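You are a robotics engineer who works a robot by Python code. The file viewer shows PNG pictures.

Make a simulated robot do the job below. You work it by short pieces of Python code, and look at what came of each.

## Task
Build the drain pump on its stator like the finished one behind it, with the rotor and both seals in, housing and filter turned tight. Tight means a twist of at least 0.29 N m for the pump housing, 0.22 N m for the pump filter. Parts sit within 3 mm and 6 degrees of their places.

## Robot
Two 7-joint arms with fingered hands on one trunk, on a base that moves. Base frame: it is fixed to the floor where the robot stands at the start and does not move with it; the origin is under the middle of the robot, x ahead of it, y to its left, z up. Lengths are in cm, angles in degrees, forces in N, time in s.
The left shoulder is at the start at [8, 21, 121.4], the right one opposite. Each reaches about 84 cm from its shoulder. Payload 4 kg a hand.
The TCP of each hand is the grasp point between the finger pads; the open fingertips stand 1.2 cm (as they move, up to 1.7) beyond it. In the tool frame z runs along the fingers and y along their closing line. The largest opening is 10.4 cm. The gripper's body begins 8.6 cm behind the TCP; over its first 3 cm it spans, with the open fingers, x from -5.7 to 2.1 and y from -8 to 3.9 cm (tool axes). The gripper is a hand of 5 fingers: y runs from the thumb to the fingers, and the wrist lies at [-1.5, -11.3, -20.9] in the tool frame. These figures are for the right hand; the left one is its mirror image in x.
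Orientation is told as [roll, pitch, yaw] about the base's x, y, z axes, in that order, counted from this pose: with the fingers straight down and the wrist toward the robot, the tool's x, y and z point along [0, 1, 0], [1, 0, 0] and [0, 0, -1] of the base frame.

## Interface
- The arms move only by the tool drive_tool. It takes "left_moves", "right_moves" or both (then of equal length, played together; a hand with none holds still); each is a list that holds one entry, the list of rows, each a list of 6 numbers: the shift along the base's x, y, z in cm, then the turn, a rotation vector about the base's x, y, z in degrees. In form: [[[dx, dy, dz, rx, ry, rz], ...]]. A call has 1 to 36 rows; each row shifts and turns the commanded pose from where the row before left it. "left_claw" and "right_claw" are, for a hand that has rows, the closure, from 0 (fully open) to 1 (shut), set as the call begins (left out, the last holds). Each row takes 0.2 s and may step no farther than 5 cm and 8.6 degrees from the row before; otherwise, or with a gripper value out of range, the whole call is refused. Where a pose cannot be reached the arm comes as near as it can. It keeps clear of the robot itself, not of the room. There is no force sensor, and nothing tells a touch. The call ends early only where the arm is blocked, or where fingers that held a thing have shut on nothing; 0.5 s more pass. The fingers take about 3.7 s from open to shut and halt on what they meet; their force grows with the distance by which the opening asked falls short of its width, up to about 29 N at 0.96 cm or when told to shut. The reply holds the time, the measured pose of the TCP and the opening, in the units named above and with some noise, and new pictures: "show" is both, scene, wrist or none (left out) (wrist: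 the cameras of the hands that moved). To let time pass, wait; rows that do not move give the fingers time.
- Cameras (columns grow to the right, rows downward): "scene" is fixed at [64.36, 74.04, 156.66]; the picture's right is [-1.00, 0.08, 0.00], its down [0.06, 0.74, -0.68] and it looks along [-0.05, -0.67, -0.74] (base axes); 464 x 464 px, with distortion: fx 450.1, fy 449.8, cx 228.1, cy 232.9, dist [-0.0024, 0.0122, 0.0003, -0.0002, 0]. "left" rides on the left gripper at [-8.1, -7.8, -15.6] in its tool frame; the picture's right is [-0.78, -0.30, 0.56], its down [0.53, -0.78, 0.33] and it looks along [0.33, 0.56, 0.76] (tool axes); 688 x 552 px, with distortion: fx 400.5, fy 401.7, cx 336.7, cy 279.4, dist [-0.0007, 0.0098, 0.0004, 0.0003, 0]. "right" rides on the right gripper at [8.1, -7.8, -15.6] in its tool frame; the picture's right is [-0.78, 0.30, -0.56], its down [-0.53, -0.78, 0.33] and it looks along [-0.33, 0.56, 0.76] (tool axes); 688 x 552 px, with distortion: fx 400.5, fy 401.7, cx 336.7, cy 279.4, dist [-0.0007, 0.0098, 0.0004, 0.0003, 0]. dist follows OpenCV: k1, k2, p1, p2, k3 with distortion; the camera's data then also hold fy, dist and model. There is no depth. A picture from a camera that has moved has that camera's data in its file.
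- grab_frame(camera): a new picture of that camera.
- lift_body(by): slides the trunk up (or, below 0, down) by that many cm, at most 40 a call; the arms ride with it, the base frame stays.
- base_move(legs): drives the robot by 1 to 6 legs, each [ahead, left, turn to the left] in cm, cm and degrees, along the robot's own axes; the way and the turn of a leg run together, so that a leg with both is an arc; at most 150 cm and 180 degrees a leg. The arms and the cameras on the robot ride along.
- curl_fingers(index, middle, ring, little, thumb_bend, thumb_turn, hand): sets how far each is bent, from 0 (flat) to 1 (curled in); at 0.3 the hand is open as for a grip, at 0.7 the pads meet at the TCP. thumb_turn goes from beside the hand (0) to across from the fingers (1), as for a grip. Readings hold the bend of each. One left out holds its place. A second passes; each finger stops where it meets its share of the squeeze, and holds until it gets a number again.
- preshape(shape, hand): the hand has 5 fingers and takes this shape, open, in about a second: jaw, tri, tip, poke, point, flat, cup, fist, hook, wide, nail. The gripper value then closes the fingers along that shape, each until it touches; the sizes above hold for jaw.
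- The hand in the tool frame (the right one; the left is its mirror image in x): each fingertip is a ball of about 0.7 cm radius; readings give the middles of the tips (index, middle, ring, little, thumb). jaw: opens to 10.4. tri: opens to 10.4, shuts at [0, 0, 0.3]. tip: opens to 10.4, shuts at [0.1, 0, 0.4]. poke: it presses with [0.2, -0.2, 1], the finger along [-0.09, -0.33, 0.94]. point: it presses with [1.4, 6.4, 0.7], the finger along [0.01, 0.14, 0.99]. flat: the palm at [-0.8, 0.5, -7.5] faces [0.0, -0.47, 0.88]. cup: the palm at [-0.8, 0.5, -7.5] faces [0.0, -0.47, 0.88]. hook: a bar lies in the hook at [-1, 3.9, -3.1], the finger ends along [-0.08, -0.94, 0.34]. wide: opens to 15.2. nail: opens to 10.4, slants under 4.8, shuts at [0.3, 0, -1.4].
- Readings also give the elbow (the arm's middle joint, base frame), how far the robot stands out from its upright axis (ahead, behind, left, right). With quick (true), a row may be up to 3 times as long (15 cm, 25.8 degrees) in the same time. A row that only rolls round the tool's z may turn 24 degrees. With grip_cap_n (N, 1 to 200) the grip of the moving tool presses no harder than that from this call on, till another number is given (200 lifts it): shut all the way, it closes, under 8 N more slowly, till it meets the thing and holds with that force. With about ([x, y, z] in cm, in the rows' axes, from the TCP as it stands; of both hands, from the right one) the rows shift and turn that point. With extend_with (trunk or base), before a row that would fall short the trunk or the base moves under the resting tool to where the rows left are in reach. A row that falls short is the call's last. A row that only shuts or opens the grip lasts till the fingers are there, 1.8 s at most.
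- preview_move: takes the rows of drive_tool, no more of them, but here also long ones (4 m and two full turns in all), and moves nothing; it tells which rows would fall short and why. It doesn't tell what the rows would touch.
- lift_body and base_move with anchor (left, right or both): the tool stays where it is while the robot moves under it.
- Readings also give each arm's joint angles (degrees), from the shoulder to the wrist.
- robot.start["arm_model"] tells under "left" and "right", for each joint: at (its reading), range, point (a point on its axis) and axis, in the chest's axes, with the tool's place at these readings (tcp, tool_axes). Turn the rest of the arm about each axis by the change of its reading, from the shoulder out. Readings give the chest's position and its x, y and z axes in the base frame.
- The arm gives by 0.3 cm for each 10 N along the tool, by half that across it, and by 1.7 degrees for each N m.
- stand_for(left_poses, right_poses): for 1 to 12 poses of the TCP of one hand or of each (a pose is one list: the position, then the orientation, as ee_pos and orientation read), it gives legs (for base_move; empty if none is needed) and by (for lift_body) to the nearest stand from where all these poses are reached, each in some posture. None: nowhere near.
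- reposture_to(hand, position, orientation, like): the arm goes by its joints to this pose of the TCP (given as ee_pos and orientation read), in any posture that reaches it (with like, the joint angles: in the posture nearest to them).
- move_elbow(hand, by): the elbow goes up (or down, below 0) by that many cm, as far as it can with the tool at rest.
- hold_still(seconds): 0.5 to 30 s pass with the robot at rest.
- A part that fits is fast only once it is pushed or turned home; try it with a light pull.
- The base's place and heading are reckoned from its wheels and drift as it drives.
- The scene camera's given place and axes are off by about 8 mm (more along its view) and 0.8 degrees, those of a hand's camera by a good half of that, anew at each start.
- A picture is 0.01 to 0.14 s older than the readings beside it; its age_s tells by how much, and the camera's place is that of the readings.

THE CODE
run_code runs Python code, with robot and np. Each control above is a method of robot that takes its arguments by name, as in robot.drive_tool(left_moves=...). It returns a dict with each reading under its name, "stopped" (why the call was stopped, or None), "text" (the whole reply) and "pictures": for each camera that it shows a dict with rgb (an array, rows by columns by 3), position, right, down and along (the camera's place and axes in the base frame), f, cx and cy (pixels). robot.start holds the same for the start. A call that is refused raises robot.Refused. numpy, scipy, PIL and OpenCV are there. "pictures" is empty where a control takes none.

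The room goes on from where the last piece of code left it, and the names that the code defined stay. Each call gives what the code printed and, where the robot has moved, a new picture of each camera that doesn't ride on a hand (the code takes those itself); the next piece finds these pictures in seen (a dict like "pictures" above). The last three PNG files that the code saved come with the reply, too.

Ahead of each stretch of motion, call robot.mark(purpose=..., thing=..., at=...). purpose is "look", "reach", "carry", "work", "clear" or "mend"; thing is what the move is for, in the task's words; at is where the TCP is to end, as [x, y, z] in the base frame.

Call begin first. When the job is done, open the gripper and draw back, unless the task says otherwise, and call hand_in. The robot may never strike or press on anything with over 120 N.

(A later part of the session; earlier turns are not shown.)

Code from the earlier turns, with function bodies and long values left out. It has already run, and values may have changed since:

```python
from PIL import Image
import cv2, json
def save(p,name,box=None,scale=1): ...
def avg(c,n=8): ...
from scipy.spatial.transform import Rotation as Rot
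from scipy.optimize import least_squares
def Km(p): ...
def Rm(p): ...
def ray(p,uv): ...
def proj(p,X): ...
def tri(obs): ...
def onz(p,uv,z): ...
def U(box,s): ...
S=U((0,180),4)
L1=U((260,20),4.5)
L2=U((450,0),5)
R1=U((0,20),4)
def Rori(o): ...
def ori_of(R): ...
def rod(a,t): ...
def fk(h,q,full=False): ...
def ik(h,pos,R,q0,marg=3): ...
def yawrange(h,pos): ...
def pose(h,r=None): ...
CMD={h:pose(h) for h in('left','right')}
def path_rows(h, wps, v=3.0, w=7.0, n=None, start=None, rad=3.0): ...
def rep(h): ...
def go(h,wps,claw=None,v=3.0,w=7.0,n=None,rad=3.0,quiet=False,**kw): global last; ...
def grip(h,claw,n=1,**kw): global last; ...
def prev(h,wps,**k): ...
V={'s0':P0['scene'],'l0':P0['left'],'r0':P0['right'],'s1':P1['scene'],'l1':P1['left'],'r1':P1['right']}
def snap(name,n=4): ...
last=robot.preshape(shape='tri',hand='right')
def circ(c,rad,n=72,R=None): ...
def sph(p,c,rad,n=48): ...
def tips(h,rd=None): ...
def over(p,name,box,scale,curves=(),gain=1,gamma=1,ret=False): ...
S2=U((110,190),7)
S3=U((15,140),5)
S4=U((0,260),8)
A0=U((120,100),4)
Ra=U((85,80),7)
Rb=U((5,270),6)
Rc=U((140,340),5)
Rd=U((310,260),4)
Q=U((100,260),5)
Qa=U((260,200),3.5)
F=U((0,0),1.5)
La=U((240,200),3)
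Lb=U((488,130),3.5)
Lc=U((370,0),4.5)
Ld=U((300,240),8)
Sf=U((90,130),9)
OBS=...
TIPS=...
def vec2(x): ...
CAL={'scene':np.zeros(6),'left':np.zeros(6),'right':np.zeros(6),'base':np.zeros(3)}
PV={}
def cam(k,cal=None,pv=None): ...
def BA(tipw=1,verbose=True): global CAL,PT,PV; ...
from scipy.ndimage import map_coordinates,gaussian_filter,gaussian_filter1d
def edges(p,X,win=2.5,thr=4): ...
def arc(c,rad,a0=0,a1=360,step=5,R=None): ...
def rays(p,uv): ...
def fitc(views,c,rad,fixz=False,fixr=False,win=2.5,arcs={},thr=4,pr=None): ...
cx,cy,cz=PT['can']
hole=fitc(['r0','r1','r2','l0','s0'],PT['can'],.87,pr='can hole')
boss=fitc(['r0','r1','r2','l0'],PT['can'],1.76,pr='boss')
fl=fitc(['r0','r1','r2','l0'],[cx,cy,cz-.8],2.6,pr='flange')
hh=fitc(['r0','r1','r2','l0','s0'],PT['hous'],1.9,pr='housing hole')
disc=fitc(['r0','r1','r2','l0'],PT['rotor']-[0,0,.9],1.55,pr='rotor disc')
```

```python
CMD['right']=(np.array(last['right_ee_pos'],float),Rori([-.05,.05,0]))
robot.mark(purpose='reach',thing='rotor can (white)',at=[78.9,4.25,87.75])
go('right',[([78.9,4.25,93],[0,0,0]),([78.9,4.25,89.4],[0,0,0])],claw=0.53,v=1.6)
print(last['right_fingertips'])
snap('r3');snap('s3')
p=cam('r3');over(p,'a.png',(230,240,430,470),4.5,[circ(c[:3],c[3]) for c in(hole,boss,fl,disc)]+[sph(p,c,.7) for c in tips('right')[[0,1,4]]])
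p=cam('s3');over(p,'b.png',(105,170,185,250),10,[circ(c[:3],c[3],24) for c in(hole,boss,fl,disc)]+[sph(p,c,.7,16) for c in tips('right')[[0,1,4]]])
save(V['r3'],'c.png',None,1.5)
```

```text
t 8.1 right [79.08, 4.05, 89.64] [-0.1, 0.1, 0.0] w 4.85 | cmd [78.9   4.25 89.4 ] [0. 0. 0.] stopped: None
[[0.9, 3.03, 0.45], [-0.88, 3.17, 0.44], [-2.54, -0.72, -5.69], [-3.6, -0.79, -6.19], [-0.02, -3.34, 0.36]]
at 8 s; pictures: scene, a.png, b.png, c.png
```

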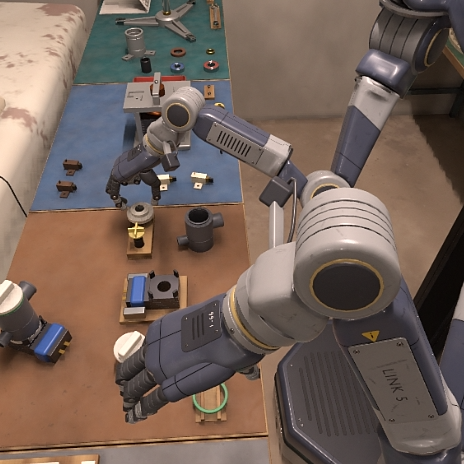

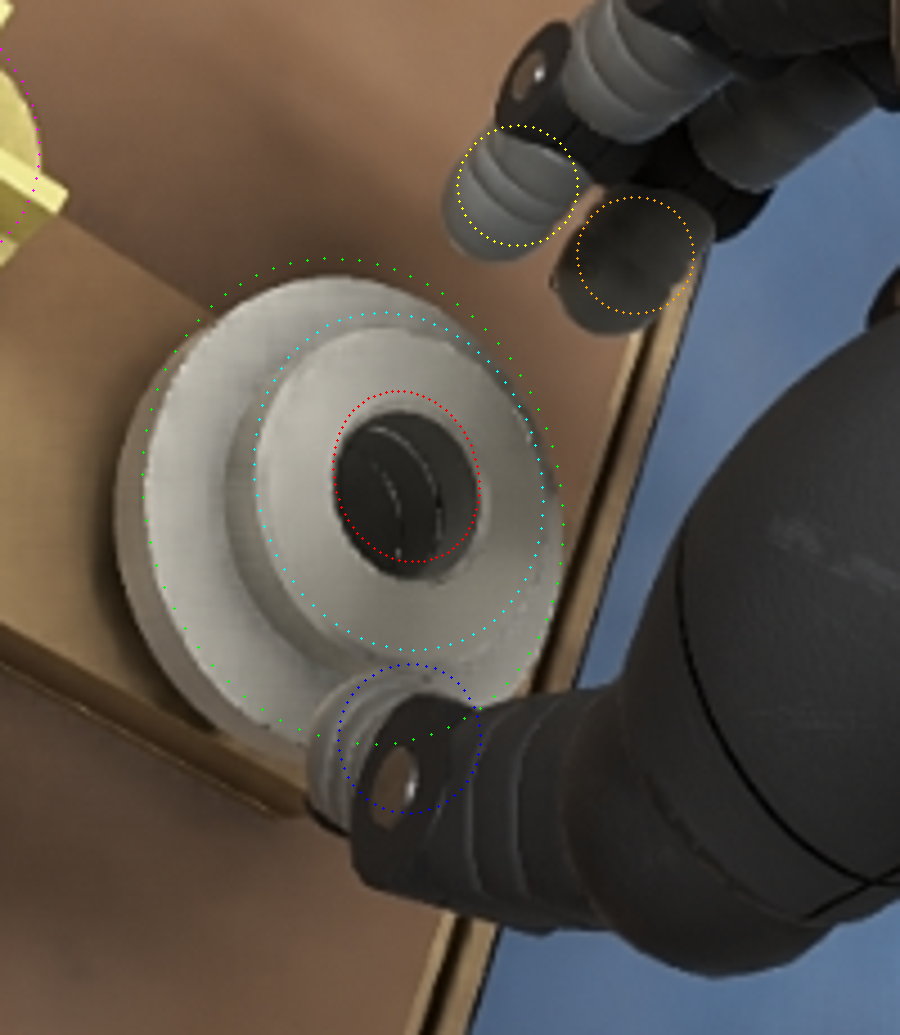

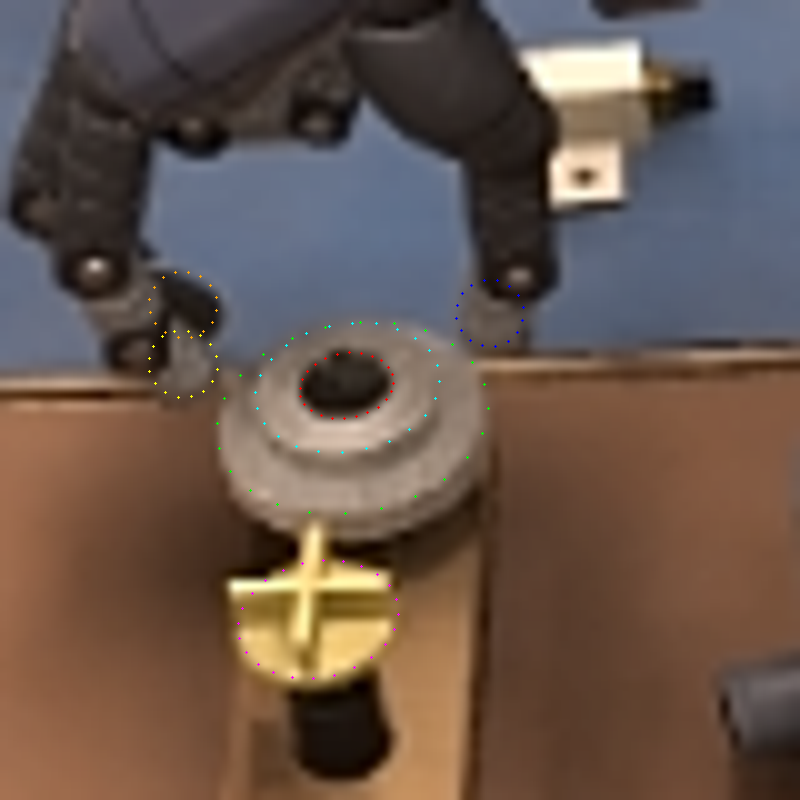

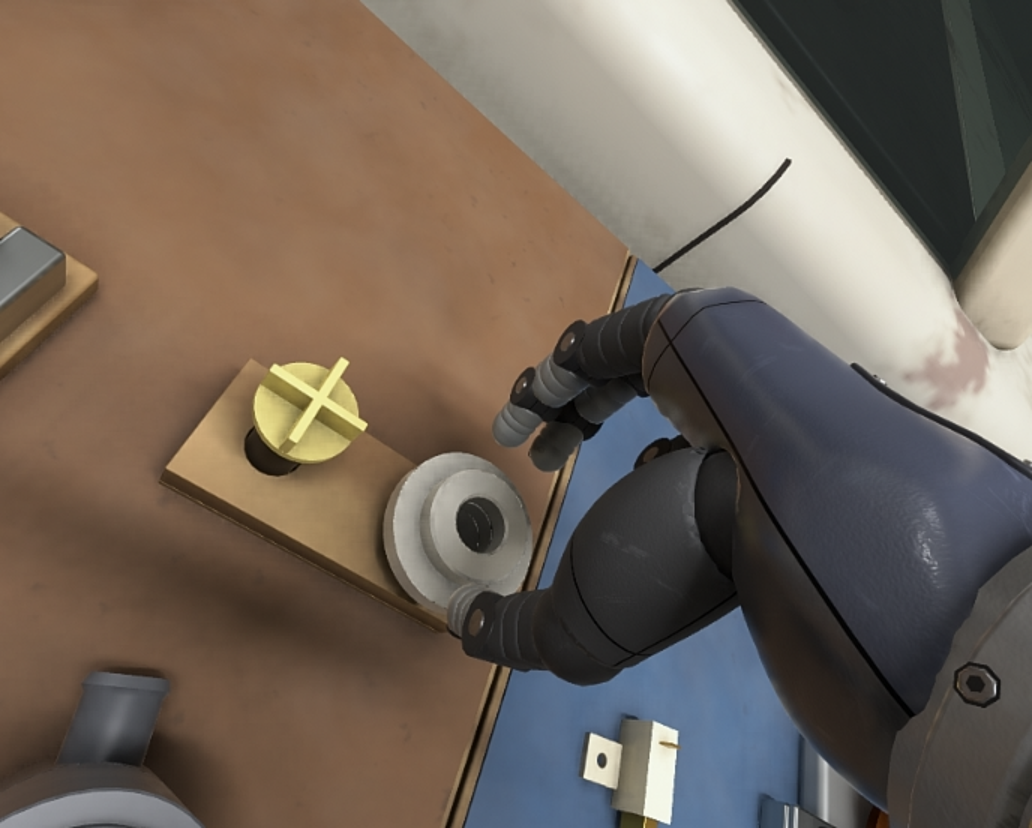

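```python
import re,time,ast
rng=np.random.default_rng(0)
def truecmd(h,n=10):
    D=[]
    for i in range(n):
        d=np.r_[rng.uniform(-.5,.5,3),rng.uniform(-14,14,2),(-1)**i*rng.uniform(20,45)]
        t=robot.preview_move(**{h+'_moves':[[d.tolist()]]})['text']
        m=re.search(r'base frame\): (\[\[.*\]\])',t)
        if m:D.append((d,np.array(ast.literal_eval(m.group(1)))))
    T0=np.array(last[h+'_fingertips']);R=CMD[h][1]
    def f(x): return np.concatenate([(x[:3]+d[:3]+x[3:].reshape(5,3)@(vec2(d[3:])@R).T-T).ravel()/.03 for d,T in D]+[(x[3:]-T0.ravel())/.1])
    so=least_squares(f,np.r_[CMD[h][0],T0.ravel()]);return so.x[:3],so.x[3:].reshape(5,3),np.std(so.fun)
t0=time.time();print(truecmd('right',16),time.time()-t0)
for k in ['r0','r1','r2','r3']:
    t,R=pose('right',V[k]['rd']);print(k,(V[k]['position']-t)@R,Rot.from_matrix(R.T@V[k]['R']).as_rotvec(degrees=True))
over(V['r3'],'a.png',(0,140,260,340),4)
over(V['r3'],'b.png',(370,440,570,552),5)
```

```text
(array([79.02,  4.02, 89.57]), array([[ 0.9 ,  3.1 ,  0.39],
       [-0.9 ,  3.18,  0.39],
       [-2.51, -0.73, -5.58],
       [-3.62, -0.83, -6.17],
       [ 0.  , -3.32,  0.31]]), np.float64(0.8699454487070531)) 2.1258294582366943
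r0 [  8.04  -7.79 -15.56] [-38.48  38.52 143.62]
r1 [  7.89  -7.68 -15.61] [-38.67  38.46 143.65]
r2 [  8.04  -7.63 -15.63] [-38.63  38.52 143.6 ]
r3 [  8.1   -7.9  -15.37] [-38.55  38.44 143.55]
at 8 s; pictures: scene, a.png, b.png
```

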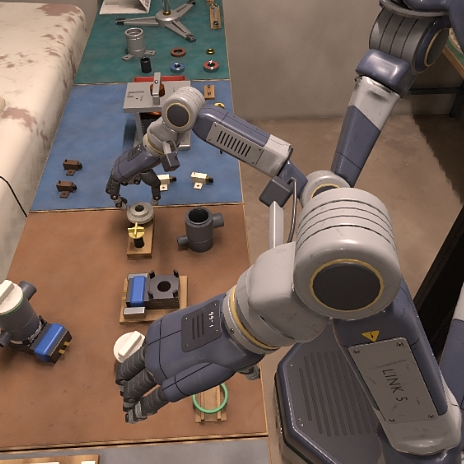

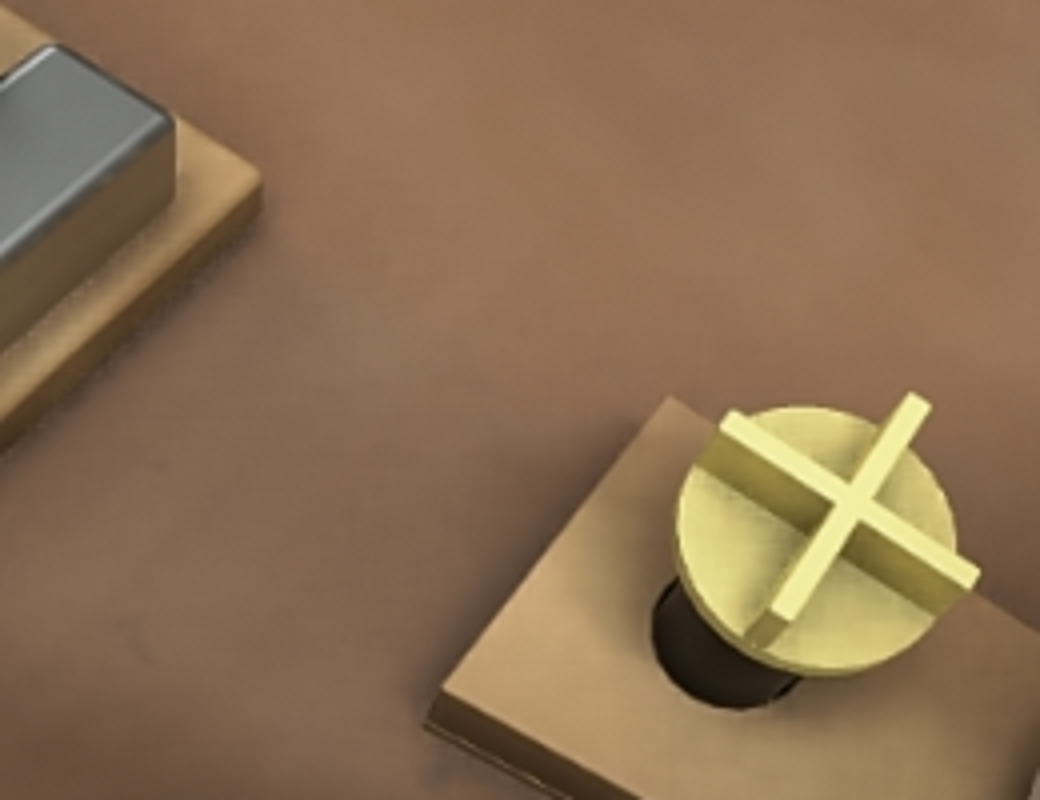

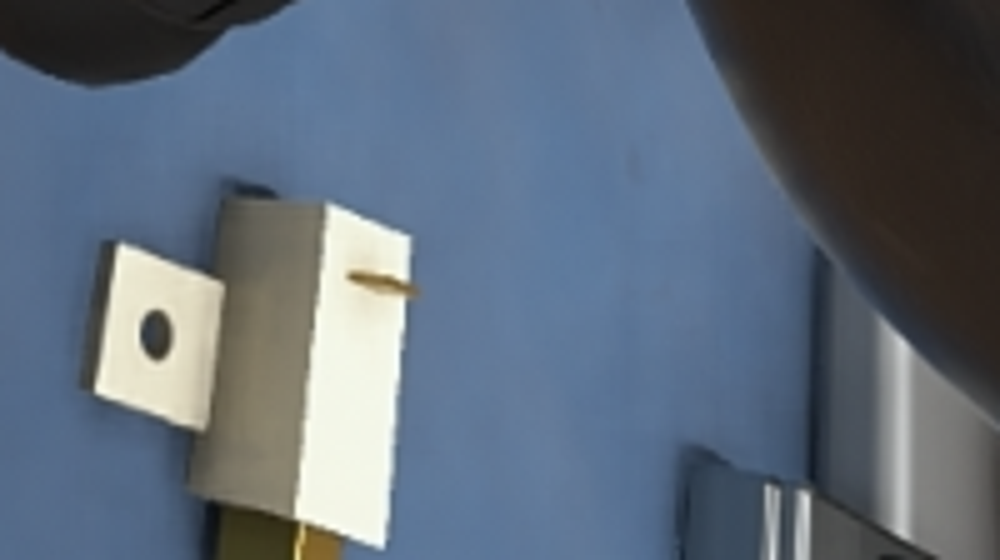

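```python
MT={'right':np.array([8.1,-7.8,-15.6]),'left':np.array([-8.1,-7.8,-15.6])}
Mr=Rot.from_matrix([pose('right',V[k]['rd'])[1].T@V[k]['R'] for k in['r0','r1','r2','r3']]+[np.diag([-1,1,1])@pose('left',V[k]['rd'])[1].T@V[k]['R']@np.diag([-1,1,1]) for k in['l0','l1']]).mean().as_matrix()
MR={'right':Mr,'left':np.diag([-1,1,1])@Mr@np.diag([-1,1,1])}
def settool(k,cmd=None):
    p=V[k];h=p['cam'];p['R']=Rm(p);t,R=pose(h,p['rd']);R2=p['R']@MR[h].T;Rt=Rot.from_matrix([R,R2]).mean().as_matrix()
    ts=[t,p['position']-Rt@MT[h]]+([np.array(cmd)] if cmd is not None else [])
    p['ts']=np.array(ts);p['t']=np.mean(ts,0);p['Rt']=Rt
for k in['r0','r1','l0','l1']:settool(k)
settool('r2',[77.6,4.45,97.67]);settool('r3',[79.02,4.02,89.57]);CMD['right']=(np.array([79.02,4.02,89.57]),CMD['right'][1])
def snap(name,n=3,free=True):
    c={'s':'scene','l':'left','r':'right'}[name[0]];p=avg(c,n);p['rd']=last;p['cam']=c;p['R']=Rm(p);V[name]=p
    if c!='scene':settool(name,CMD[c][0] if free else None)
    return p
def tool(k,cal=None,pv=None):
    cal=cal or CAL;pv=PV if pv is None else pv;p=V[k];t,R=p['t'],p['Rt']
    if k in pv:t=t+pv[k][:3];R=vec2(pv[k][3:])@R
    if k in('l0','r0'):
        B=vec2([0,0,cal['base'][2]]);t=B@t+[*cal['base'][:2],0];R=B@R
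    return t,R
def camat(p,t,Rt,cal=None):
    cal=cal or CAL;h=p['cam'];c=cal[h];R=Rt@MR[h];t=t+Rt@MT[h]+R@c[:3];R=R@vec2(c[3:])
    q=dict(p);q.update(position=t,right=R[:,0],down=R[:,1],along=R[:,2],R=R);return q
def cam(k,cal=None,pv=None):
    cal=cal or CAL;p=V[k]
    if p['cam']!='scene':return camat(p,*tool(k,cal,pv),cal)
    c=cal['scene'];R=Rm(p);t=p['position']+R@c[:3];R=R@vec2(c[3:]);q=dict(p);q.update(position=t,right=R[:,0],down=R[:,1],along=R[:,2],R=R);return q
def BA(tipw=1,verbose=True,show=None):
    global CAL,PV,PT,COV
    names=list(OBS);vs=sorted({k for o in OBS.values() for k in o if k[0]!='s'})
    X0=np.array([tri([(cam(k),uv) for k,uv in OBS[n].items()])[0] for n in names])
    def un(x):
        cal={'scene':x[:6],'left':x[6:12],'right':x[12:18],'base':x[18:21]};pv={k:x[21+6*i:27+6*i] for i,k in enumerate(vs)}
        return cal,pv,x[21+6*len(vs):].reshape(-1,3)
    allv=sorted({k for o in OBS.values() for k in o}|{t[0] for t in TIPS})
    idx={k:[i for i,n in enumerate(names) if k in OBS[n]] for k in allv};uvs={k:np.array([OBS[names[i]][k] for i in idx[k]]) for k in allv}
    def f(x,sh=False):
        cal,pv,X=un(x);res=[];C={k:cam(k,cal,pv) for k in allv}
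        for k in allv:
            if idx[k]:
                e=proj(C[k],X[idx[k]])-uvs[k];res.append(e.ravel()/.35)
                if sh:print(k,'rms %.2f'%np.sqrt((e**2).mean()),pv.get(k,''),[(names[i],ee.round(1)) for i,ee in zip(idx[k],e) if abs(ee).max()>.9])
        for (k,h,i,uv,sg) in TIPS:
            kk=h[0]+k[1:];t,R=tool(kk,cal,pv);e=proj(C[k],t+R@np.array(V[kk].get('tips',V[kk]['rd'][h+'_fingertips'])[i]))[0]-uv;res.append(e/sg*tipw)
            if sh and verbose>1:print('tip',k,i,e)
        res+=[cal['scene']/[1,1,1.5,.8,.8,.8],cal['left']/[.4,.4,.5,.4,.4,.4],cal['right']/[.4,.4,.5,.4,.4,.4],cal['base']/.7]+[pv[k]/[.07,.07,.07,.05,.05,.05] for k in vs]
        return np.concatenate(res)
    x0=np.r_[CAL['scene'],CAL['left'],CAL['right'],CAL['base'],np.concatenate([PV.get(k,np.zeros(6)) for k in vs]),X0.ravel()]
    so=least_squares(f,x0,loss='soft_l1',f_scale=2,max_nfev=12);CAL,pv,X=un(so.x);PV.update(pv);PT=dict(zip(names,X))
    COV=np.linalg.inv(so.jac.T@so.jac)
    if verbose:
        f(so.x,True);print(CAL);print('sd',np.sqrt(np.diag(COV))[6:18])
        for n in (show or names):print(n,PT[n])
T1=U((0,140),4);T2=U((370,440),5);T3=U((230,240),4.5);T4=U((105,170),10)
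for n,uv in {'b3':T1(264,175),'w1':T1(441,686),'w2':T1(671,394),'rotor':T1(851,503),'h1':T2(156,335),'can':T3(408,494),'mat2':F(638,259)}.items():OBS[n]['r3']=uv
V['r3']['tips']=[[.9,3.1,.39],[-.9,3.18,.39],0,0,[0,-3.32,.31]]
TIPS+=[('r3','right',0,T3(501,203),2),('r3','right',1,T3(612,277),2),('r3','right',4,T3(385,742),4),('s3','right',0,T4(183,371),.8),('s3','right',4,T4(497,318),.9)]
TIPS=[(a,b,c,d,max(e,2.5) if a[0]!='s' else e) for a,b,c,d,e in TIPS]
BA(verbose=2,show=['bore','can','rotor','hous','filter','red','green','mat1','mat2'])
print(V['r3']['ts'],tool('r3')[0]);print(V['r2']['ts'],tool('r2')[0])
```

```text
l0 rms 0.23 [-0.05  0.03  0.02 -0.01 -0.01  0.  ] []
l1 rms 0.09 [ 0.02  0.01 -0.03  0.    0.01 -0.  ] []
r0 rms 0.24 [ 0.05 -0.03 -0.01  0.01  0.   -0.02] []
r1 rms 0.25 [-0.05 -0.09 -0.01  0.01  0.02 -0.04] []
r2 rms 0.25 [-0.    0.03 -0.01 -0.01 -0.    0.02] []
r3 rms 0.21 [-0.01  0.15  0.02 -0.01 -0.02  0.04] []
s0 rms 0.28  []
tip r2 0 [0.34 0.42]
tip r2 1 [ 0.96 -0.14]
tip r2 4 [ 0.3  -2.21]
tip r1 1 [ 0.12 -0.68]
tip r1 2 [0.27 2.44]
tip l0 0 [0.82 0.49]
tip l0 1 [ 2.17 -1.74]
tip l0 2 [-0.95 -0.48]
tip l0 4 [-1.51 -1.48]
tip s2 0 [ 0.38 -0.29]
tip s2 4 [-0.51  0.18]
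tip r3 0 [-0.58 -0.79]
tip r3 1 [ 0.74 -0.86]
tip r3 4 [-0.02  2.98]
tip s3 0 [0.25 0.23]
tip s3 4 [-0.23  0.51]
{'scene': array([-0.66,  0.08,  1.13, -0.78, -0.27, -0.03]), 'left': array([-0.15,  0.43,  0.55,  0.03,  0.09,  0.27]), 'right': array([-0.27,  0.37, -0.54, -0.26, -0.04,  0.05]), 'base': array([ 0.03, -0.04, -0.03])}
sd [0.09 0.11 0.15 0.22 0.16 0.13 0.08 0.07 0.12 0.13 0.17 0.15]
bore [73.49 24.21 86.77]
can [79.02  4.17 87.62]
rotor [79.18 11.14 88.9 ]
hous [66.46  9.94 90.42]
filter [78.83 36.13 87.98]
red [65.81 36.31 83.56]
green [65.96 44.11 83.66]
mat1 [56.34 -1.95 81.85]
mat2 [105.16  -2.87  82.11]
[[79.08  4.05 89.64]
 [78.98  4.06 89.41]
 [79.02  4.02 89.57]] [79.01  4.19 89.56]
[[77.48  4.68 97.52]
 [77.65  4.62 97.55]
 [77.6   4.45 97.67]] [77.57  4.61 97.57]
at 8 s; pictures: none, as the robot has not moved
```

```python
def rel(h,d,dyaw=0): return (CMD[h][0]+np.array(d,float),vec2([0,0,dyaw])@CMD[h][1])
go('right',[rel('right',[0,0,-1.8])],v=.7)
snap('r4')
grip('right',1.0,grip_cap_n=15)
snap('r5');snap('s5')
for k in['r3','r4','r5']:
    fitc([k],PT['can'],.99,fixz=True,win=4,pr='hole');print(V[k]['ts'])
ims=[over(cam(k),None,(230,240,430,470),3.5,[],ret=True,gamma=.8) for k in['r4','r5']]
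def side(ims,name):
    W=sum(i.width for i in ims);H=max(i.height for i in ims);o=Image.new('RGB',(W,H));x=0
    for i in ims:o.paste(i,(x,0));x+=i.width
    o.save(name)
side(ims,'a.png');over(cam('s5'),'b.png',(105,170,185,250),10)
```

```text
t 9.2 right [79.02, 4.13, 87.75] [-0.1, 0.1, 0.1] w 4.85 | cmd [79.02  4.02 87.77] [0. 0. 0.] stopped: None
t 10.7 right [79.02, 3.97, 87.89] [-0.1, 0.0, 0.0] w 3.76 | cmd [79.02  4.02 87.77] [0. 0. 0.] stopped: None
[[0.87, 2.63, 0.36], [-0.87, 3.01, 0.4], [-2.5, -0.71, -6.18], [-3.63, -0.8, -6.71], [-0.05, -2.6, 0.25]] [0.55, 0.53, 0.99, 1.0, 0.56, 1.0]
hole ['r3'] [79.014, 4.165, 87.624, 0.992] n 71 med px 0.11
[[79.08  4.05 89.64]
 [78.98  4.06 89.41]
 [79.02  4.02 89.57]]
hole ['r4'] [79.073, 4.094, 87.624, 0.992] n 72 med px 0.13
[[79.02  4.13 87.75]
 [79.01  4.09 87.7 ]
 [79.02  4.02 87.77]]
hole ['r5'] [78.979, 4.082, 87.624, 0.992] n 72 med px 0.13
[[79.02  3.97 87.89]
 [79.1   4.03 87.78]
 [79.02  4.02 87.77]]
at 11 s; pictures: scene, a.png, b.png
```

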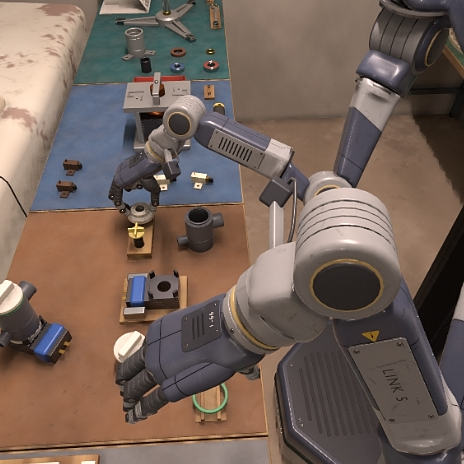

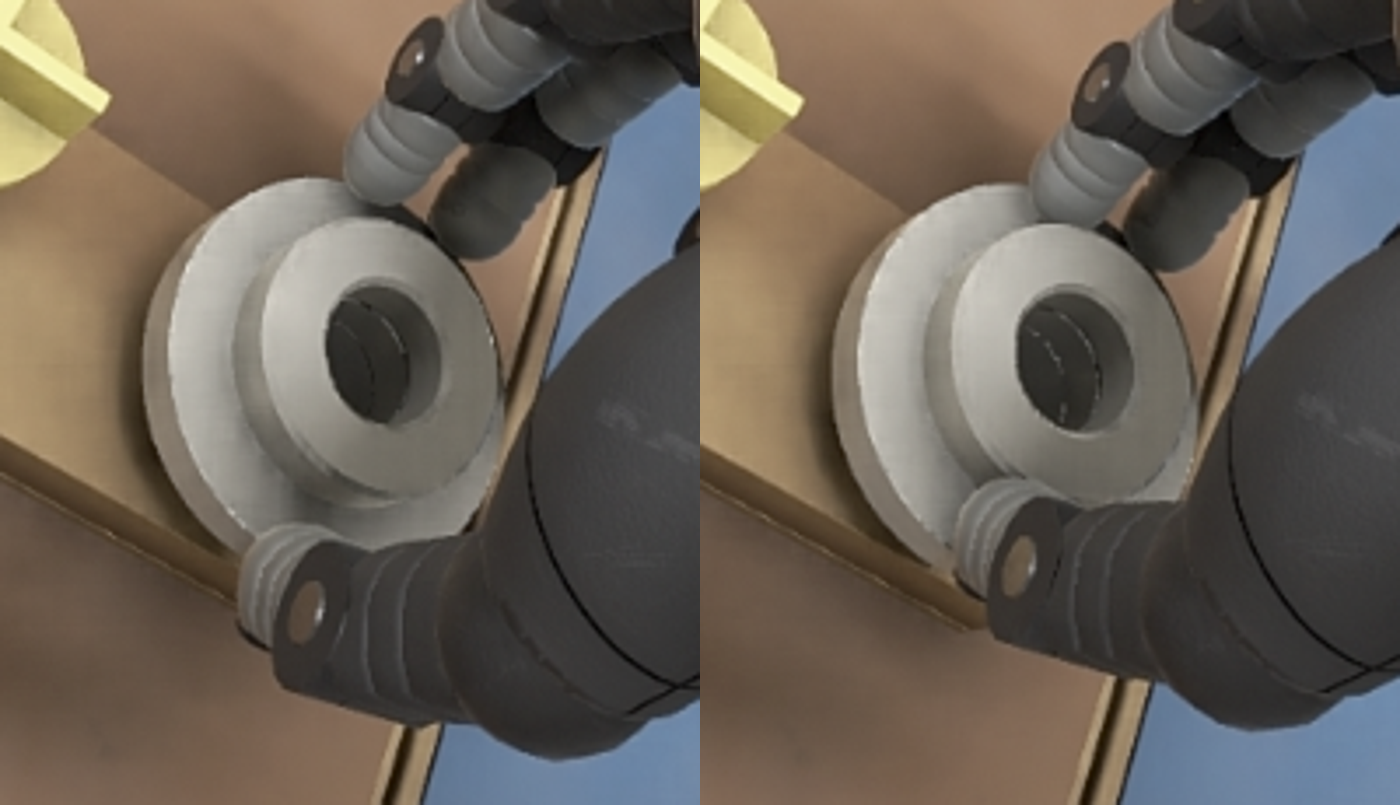

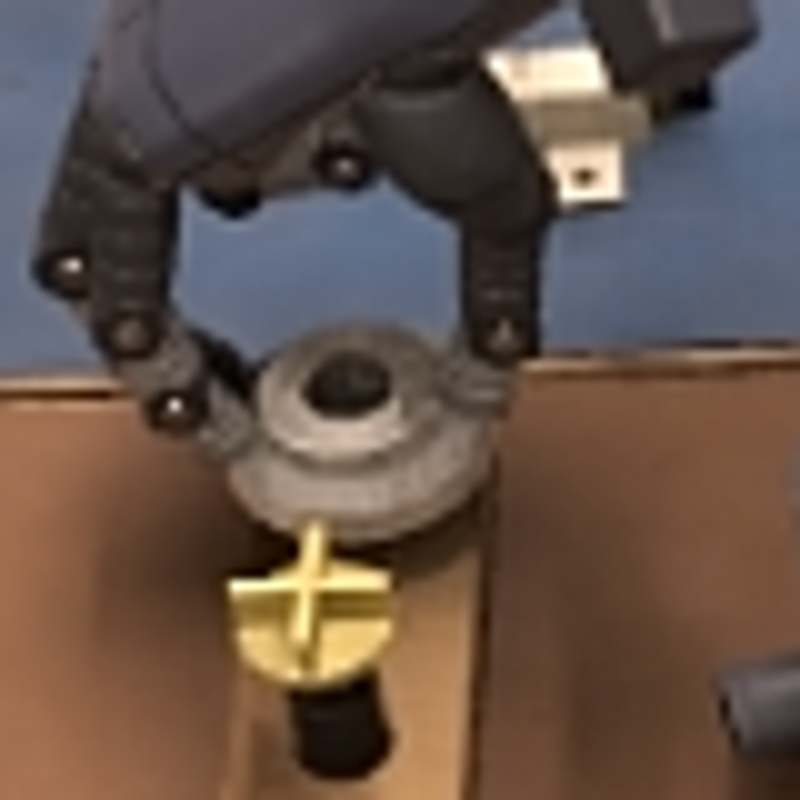

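```python
robot.mark(purpose='carry',thing='rotor can (white)',at=[73.5,24.2,88.7])
go('right',[rel('right',[0,0,.5])],n=3)
print(last['right_fingertips'],last['right_bend'])
snap('r6');snap('s6')
side([over(cam(k),None,(230,240,430,470),3.5,[],ret=True,gamma=.8) for k in['r5','r6']],'a.png')
def fitbody(k,circs,x0,win=4,fixtilt=False,thr=3,pr=None,p=None):
    # circs: (dz, radius, a0, a1); x: centre + tilt (deg about base x,y)
    ps=[cam(kk) for kk in ([k] if isinstance(k,str) else k)];x=np.array(x0,float)
    cl=[circs] if isinstance(k,str) else circs
    for it in range(4):
        R=vec2([x[3],x[4],0]);E=[]
        for p,cs in zip(ps,cl):
          for dz,rad,a0,a1 in cs:
            e=edges(p,arc(x[:3]+R[:,2]*dz,rad,a0,a1,3,R),max(1.5,win/(1+it)),thr)
            if len(e):E.append((p,dz,rad,rays(p,e)))
        def f(y):
            y=np.r_[y,x[3:]] if fixtilt else y
            R=vec2([y[3],y[4],0]);o=[]
            for p,dz,rad,d in E:
                c=(p['position']-y[:3])@R;dd=d@R;t=(dz-c[2])/dd[:,2];o.append((np.linalg.norm((c+dd*t[:,None])[:,:2],axis=1)-rad)/t*p['f'])
            return np.concatenate(o)
        so=least_squares(f,x[:3] if fixtilt else x,loss='cauchy',f_scale=.4);x[:len(so.x)]=so.x
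    if pr:print(pr,k,x.round(3).tolist(),'n',len(so.fun),'med %.2f'%np.median(abs(so.fun)))
    return x
def bodyc(x,circs):
    R=vec2([x[3],x[4],0]);return [arc(x[:3]+R[:,2]*dz,rad,a0,a1,5,R) for dz,rad,a0,a1 in circs]
CAN=[(0,.99,0,360),(0,1.95,-90,150),(-.92,2.89,40,160),(-1.72,2.89,80,160)]
for k in['r3','r4','r5','r6']:
    x=fitbody(k,CAN,[79.02,4.1,87.6+(.4 if k=='r6' else 0),0,0],pr='can');t,R=tool(k);print((x[:3]-t)@R)
over(cam('r6'),'b.png',(230,240,430,470),4,bodyc(x,CAN))
```

```text
t 11.7 right [79.04, 4.07, 88.16] [-0.2, 0.0, 0.0] w 3.73 | cmd [79.02  4.02 88.27] [0. 0. 0.] stopped: None
[[0.87, 2.63, 0.36], [-0.87, 3.01, 0.4], [-2.53, -0.35, -6.57], [-3.72, -0.49, -7.05], [-0.05, -2.6, 0.25]] [0.55, 0.53, 1.0, 1.0, 0.56, 1.0]
can r3 [78.982, 4.208, 87.703, -1.31, 0.058] n 262 med 0.21
[ 0.02 -0.03  1.85]
can r4 [79.073, 4.101, 87.634, -0.835, -0.654] n 259 med 0.24
[0.02 0.06 0.11]
can r5 [78.947, 4.125, 87.696, -1.266, 0.127] n 263 med 0.23
[ 0.12 -0.1   0.12]
can r6 [78.99, 4.138, 88.041, -1.844, -0.085] n 261 med 0.21
[ 0.13 -0.1   0.13]
at 12 s; pictures: scene, a.png, b.png
```

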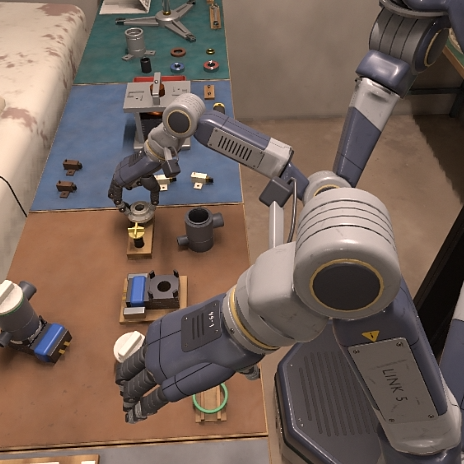

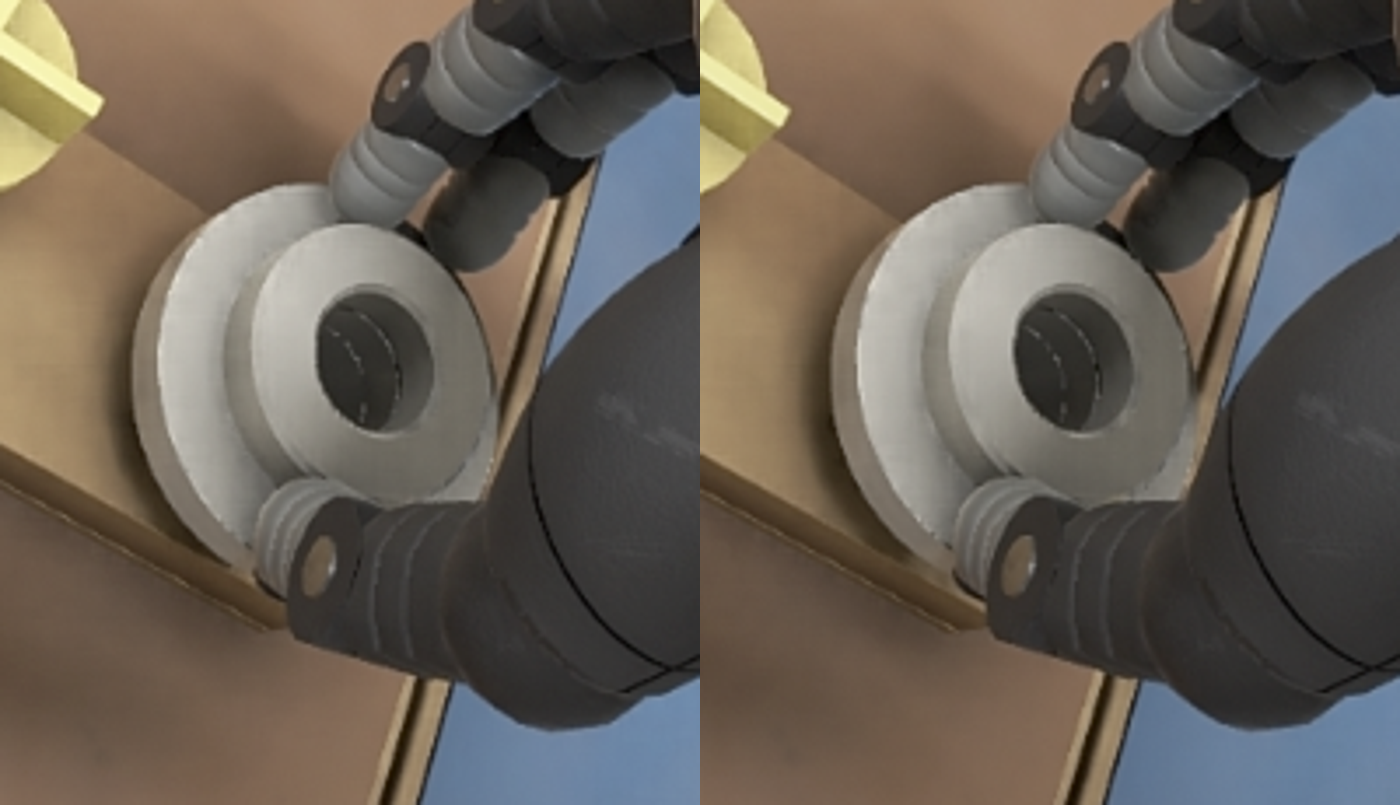

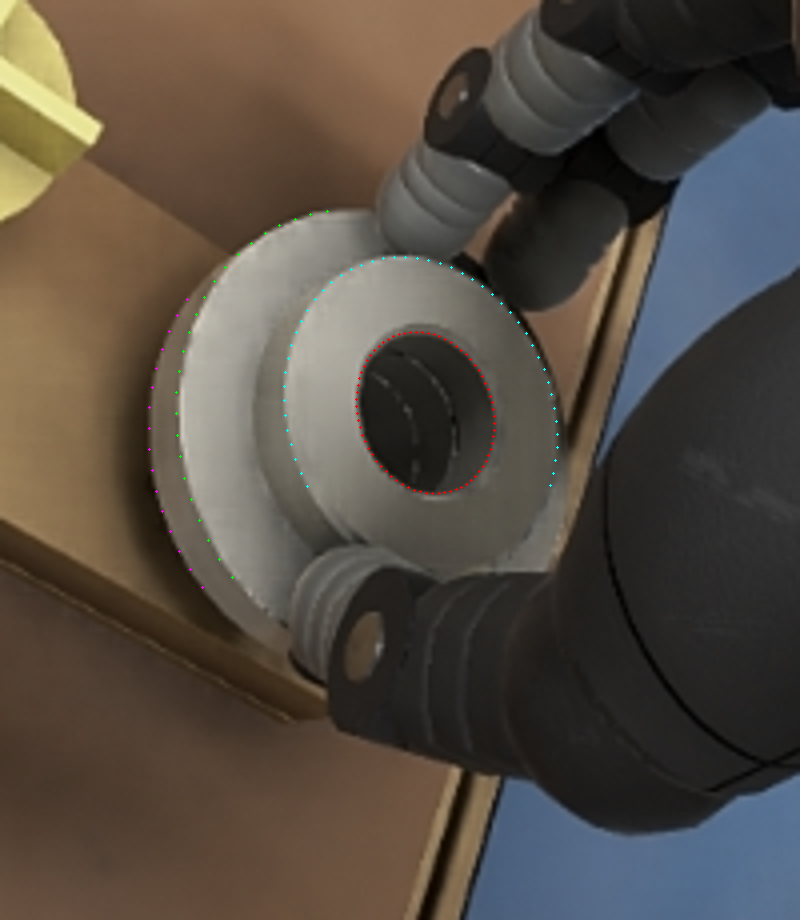

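```python
go('right',[([79.02,4.02,96.5],[0,0,0]),([75,19,96.5],[0,0,0]),([73.55,24.05,94.2],[0,0,0])],v=2.2,rad=2.5)
print(last['right_fingertips'],last['right_bend'])
snap('r7');snap('s7')
t,R=tool('r7');x=fitbody('r7',CAN,[*(t+R@[.13,-.1,.13]),-1,0],pr='can');print((x[:3]-t)@R,V['r7']['ts'])
over(cam('r7'),'a.png',(100,200,460,552),3,bodyc(x,CAN)+[circ(PT['bore'],1.24),np.array([PT[k] for k in['b1','b2','b3','b4']])],gamma=.7)
over(cam('s7'),'b.png',(110,230,210,330),9,bodyc(x,CAN)+[circ(PT['bore'],1.24,24)],gamma=.8)
```

```text
t 15.2 right [73.48, 24.1, 94.42] [0.2, 0.0, -0.1] w 3.68 | cmd [73.55 24.05 94.2 ] [0. 0. 0.] stopped: None
[[0.87, 2.63, 0.36], [-0.88, 2.91, 0.47], [-2.53, -0.35, -6.57], [-3.72, -0.49, -7.05], [-0.05, -2.6, 0.25]] [0.55, 0.53, 1.0, 1.0, 0.56, 1.0]
can r7 [73.402, 24.23, 94.217, -1.436, 0.256] n 244 med 0.23
[ 0.16 -0.13  0.11] [[73.48 24.1  94.42]
 [73.57 24.07 94.36]
 [73.55 24.05 94.2 ]]
at 15 s; pictures: scene, a.png, b.png
```

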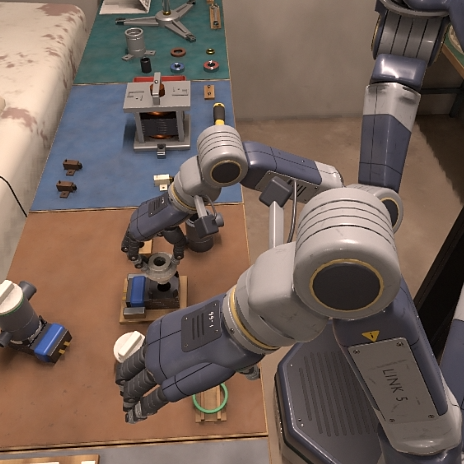

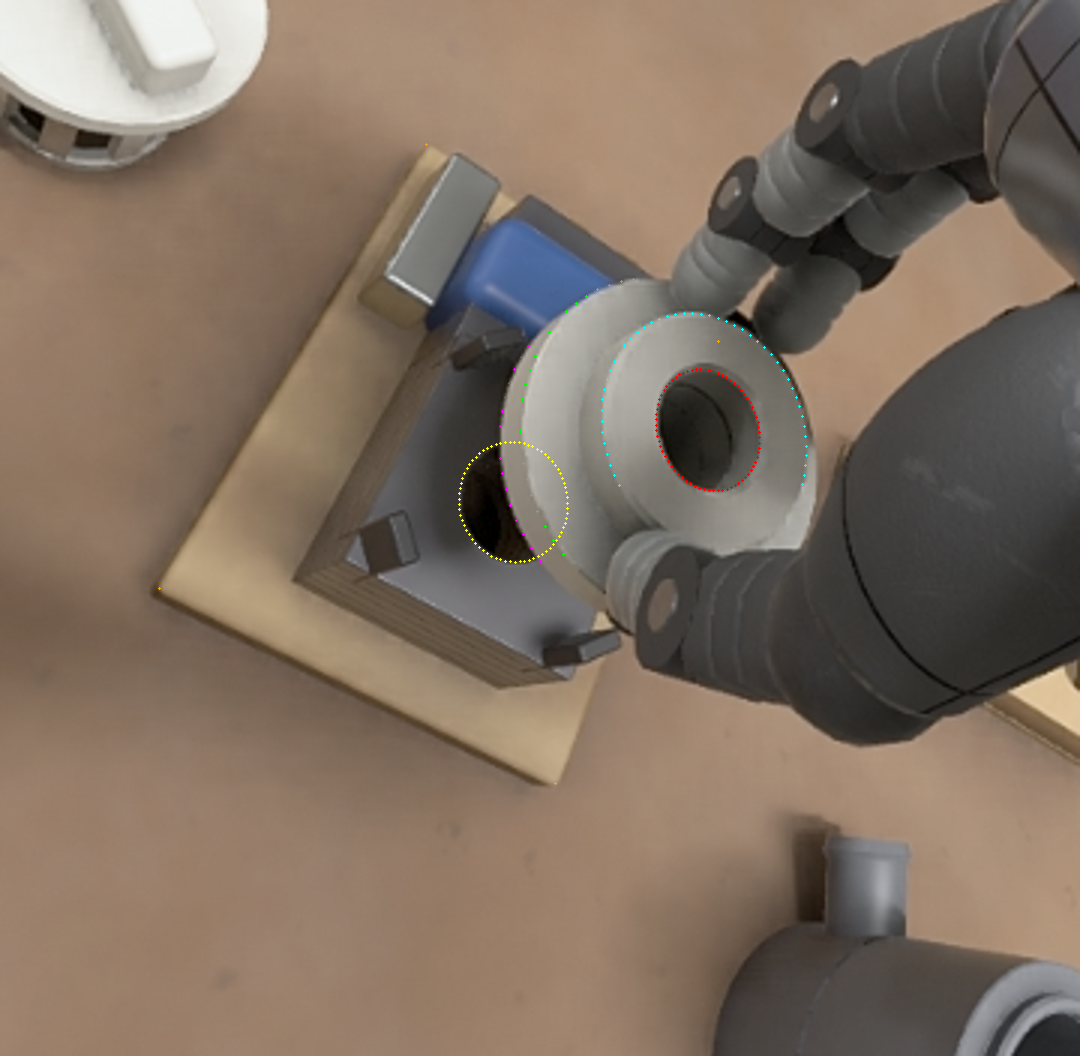

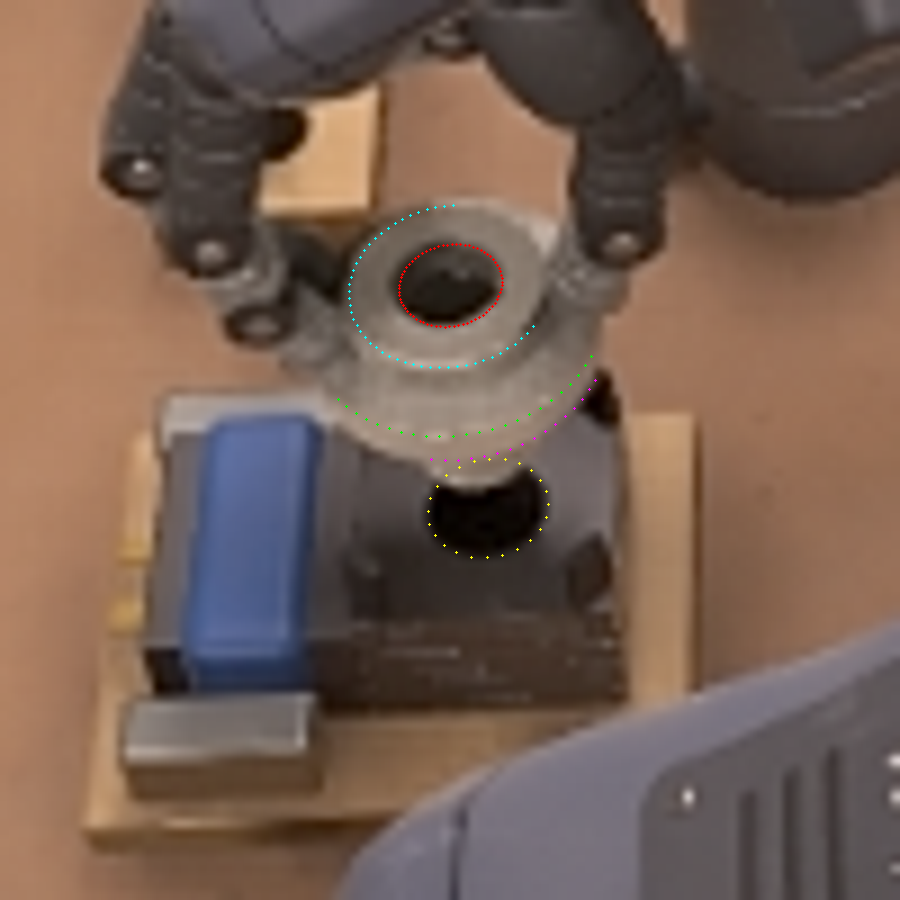

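```python
W=U((100,200),3)
OBS['b1']['r7']=W(556,784);OBS['b2']['r7']=W(157,587);OBS['b4']['r7']=W(429,142)
OBS['post_nl']={'r7':W(404,537),'r1':Rb(311,617),'r0':R1(77,355)}
OBS['post_nr']={'r7':W(599,644),'r1':Rb(599,756),'r0':R1(203,272)}
OBS['post_fl']={'r7':W(502,338),'r1':Rb(507,360),'r0':R1(29,144)}
BA(show=['bore','post_nl','post_nr','post_fl','rotor','hous','filter'])
b=fitc(['r7'],PT['bore'],1.235,fixz=True,fixr=True,arcs={'r7':[(30,170)]},thr=2,pr='bore r7')
bore=fitc(['r0','r1','l0','s0'],PT['bore'],1.25,pr='bore')
x=fitbody('r7',CAN,x,pr='can');x2=fitbody('r7',CAN,[*x[:3],-.4,.25],fixtilt=True,pr='can level')
fitc(['s7'],x2[:3],.99,fixz=True,pr='scene hole');fitc(['s7','r7'],x2[:3],.99,pr='both hole');fitc(['s7'],PT['bore'],1.235,fixz=True,fixr=True,pr='scene bore',arcs={'s7':[(-20,200)]})
print(tool('r7')[0],(PT['post_nr']+PT['post_fl'])/2)
over(cam('s7'),'b.png',(130,245,190,305),15,[circ(x2[:3]-[0,0,d],1.15,24) for d in(4.5,5.1)],gamma=.8)
```

```text
l0 rms 0.24 [-0.04  0.04  0.01  0.   -0.01 -0.  ] []
l1 rms 0.18 [ 0.02 -0.   -0.01 -0.    0.01 -0.  ] []
r0 rms 6.61 [ 0.04 -0.05  0.03  0.01 -0.01 -0.  ] [('post_nl', array([-17.9,   0.1])), ('post_nr', array([-32.9,  12.8]))]
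r1 rms 3.26 [-0.03 -0.09 -0.02  0.    0.01 -0.08] [('post_nl', array([20.5,  0.1]))]
r2 rms 0.25 [ 0.    0.03 -0.   -0.01 -0.    0.01] []
r3 rms 0.22 [-0.01  0.16  0.02 -0.01 -0.02  0.04] []
r7 rms 2.20 [ 0.02 -0.03  0.02  0.01  0.02  0.02] [('post_nr', array([ 7.6, -0.1]))]
s0 rms 0.27  []
{'scene': array([-0.7 ,  0.07,  1.14, -0.79, -0.26, -0.  ]), 'left': array([-0.15,  0.43,  0.57,  0.08,  0.08,  0.26]), 'right': array([-0.23,  0.36, -0.54, -0.25, -0.07,  0.03]), 'base': array([ 0.01, -0.06, -0.02])}
sd [0.09 0.11 0.14 0.2  0.15 0.13 0.08 0.07 0.12 0.13 0.16 0.14]
bore [73.51 24.21 86.79]
post_nl [72.72 25.19 83.74]
post_nr [71.14 22.08 89.55]
post_fl [75.8  26.37 88.41]
rotor [79.21 11.13 88.92]
hous [66.49  9.93 90.41]
filter [78.87 36.11 87.99]
bore r7 ['r7'] [73.545, 24.117, 86.79, 1.235] n 24 med px 0.10
bore ['r0', 'r1', 'l0', 's0'] [73.515, 24.209, 86.784, 1.232] n 270 med px 0.24
can r7 [73.444, 24.183, 94.257, -1.422, 0.299] n 244 med 0.23
can level r7 [73.441, 24.182, 94.264, -0.4, 0.25] n 248 med 0.29
scene hole ['s7'] [73.533, 24.149, 94.264, 1.045] n 72 med px 0.10
both hole ['s7', 'r7'] [73.501, 24.119, 94.142, 1.0] n 138 med px 0.23
scene bore ['s7'] [73.57, 24.168, 86.79, 1.235] n 44 med px 0.10
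[73.56 24.04 94.34] [73.47 24.22 88.98]
at 15 s; pictures: b.png
```

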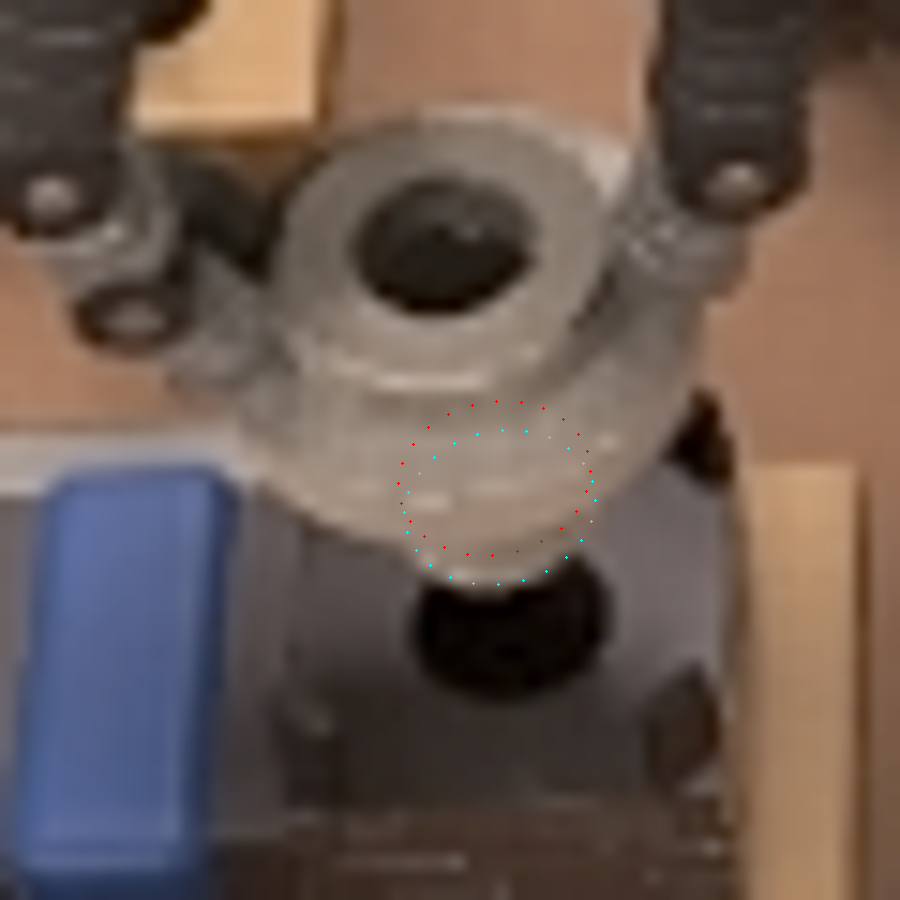

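```python
OBS['post_nr']['r0']=OBS['post_nl'].pop('r0')
BA(verbose=False);print([PT[k] for k in['bore','post_nl','post_nr','post_fl']])
go('right',[rel('right',[.07,-.02,-1.2]),rel('right',[.07,-.02,-3.0])],v=.7)
print(last['right_fingertips'])
snap('r8');snap('s8');t,R=tool('r8');x=fitbody('r8',CAN,[*(t+R@[.15,-.12,.12]),-1,0],pr='can');print((x[:3]-t)@R,V['r8']['ts'])
over(cam('r8'),'a.png',(100,200,460,500),3,bodyc(x,CAN)+[np.array([PT[k] for k in['b1','b2','b4','post_nl','post_nr','post_fl']])],gamma=.7)
over(cam('s8'),'b.png',(110,230,210,330),8,gamma=.8)
```

```text
[array([73.58, 24.13, 86.65]), array([71.43, 26.35, 88.13]), array([71.29, 21.93, 88.24]), array([75.87, 26.3 , 88.21])]
t 16.6 right [73.7, 24.03, 91.18] [0.3, 0.1, -0.1] w 3.66 | cmd [73.62 24.03 91.2 ] [0. 0. 0.] stopped: None
[[0.87, 2.63, 0.36], [-0.88, 2.91, 0.47], [-2.53, -0.35, -6.57], [-3.72, -0.49, -7.05], [-0.05, -2.6, 0.25]]
can r8 [73.591, 24.103, 91.011, -0.871, 0.43] n 244 med 0.22
[ 0.11 -0.09  0.16] [[73.7  24.03 91.18]
 [73.72 23.93 91.13]
 [73.62 24.03 91.2 ]]
at 17 s; pictures: scene, a.png, b.png
```

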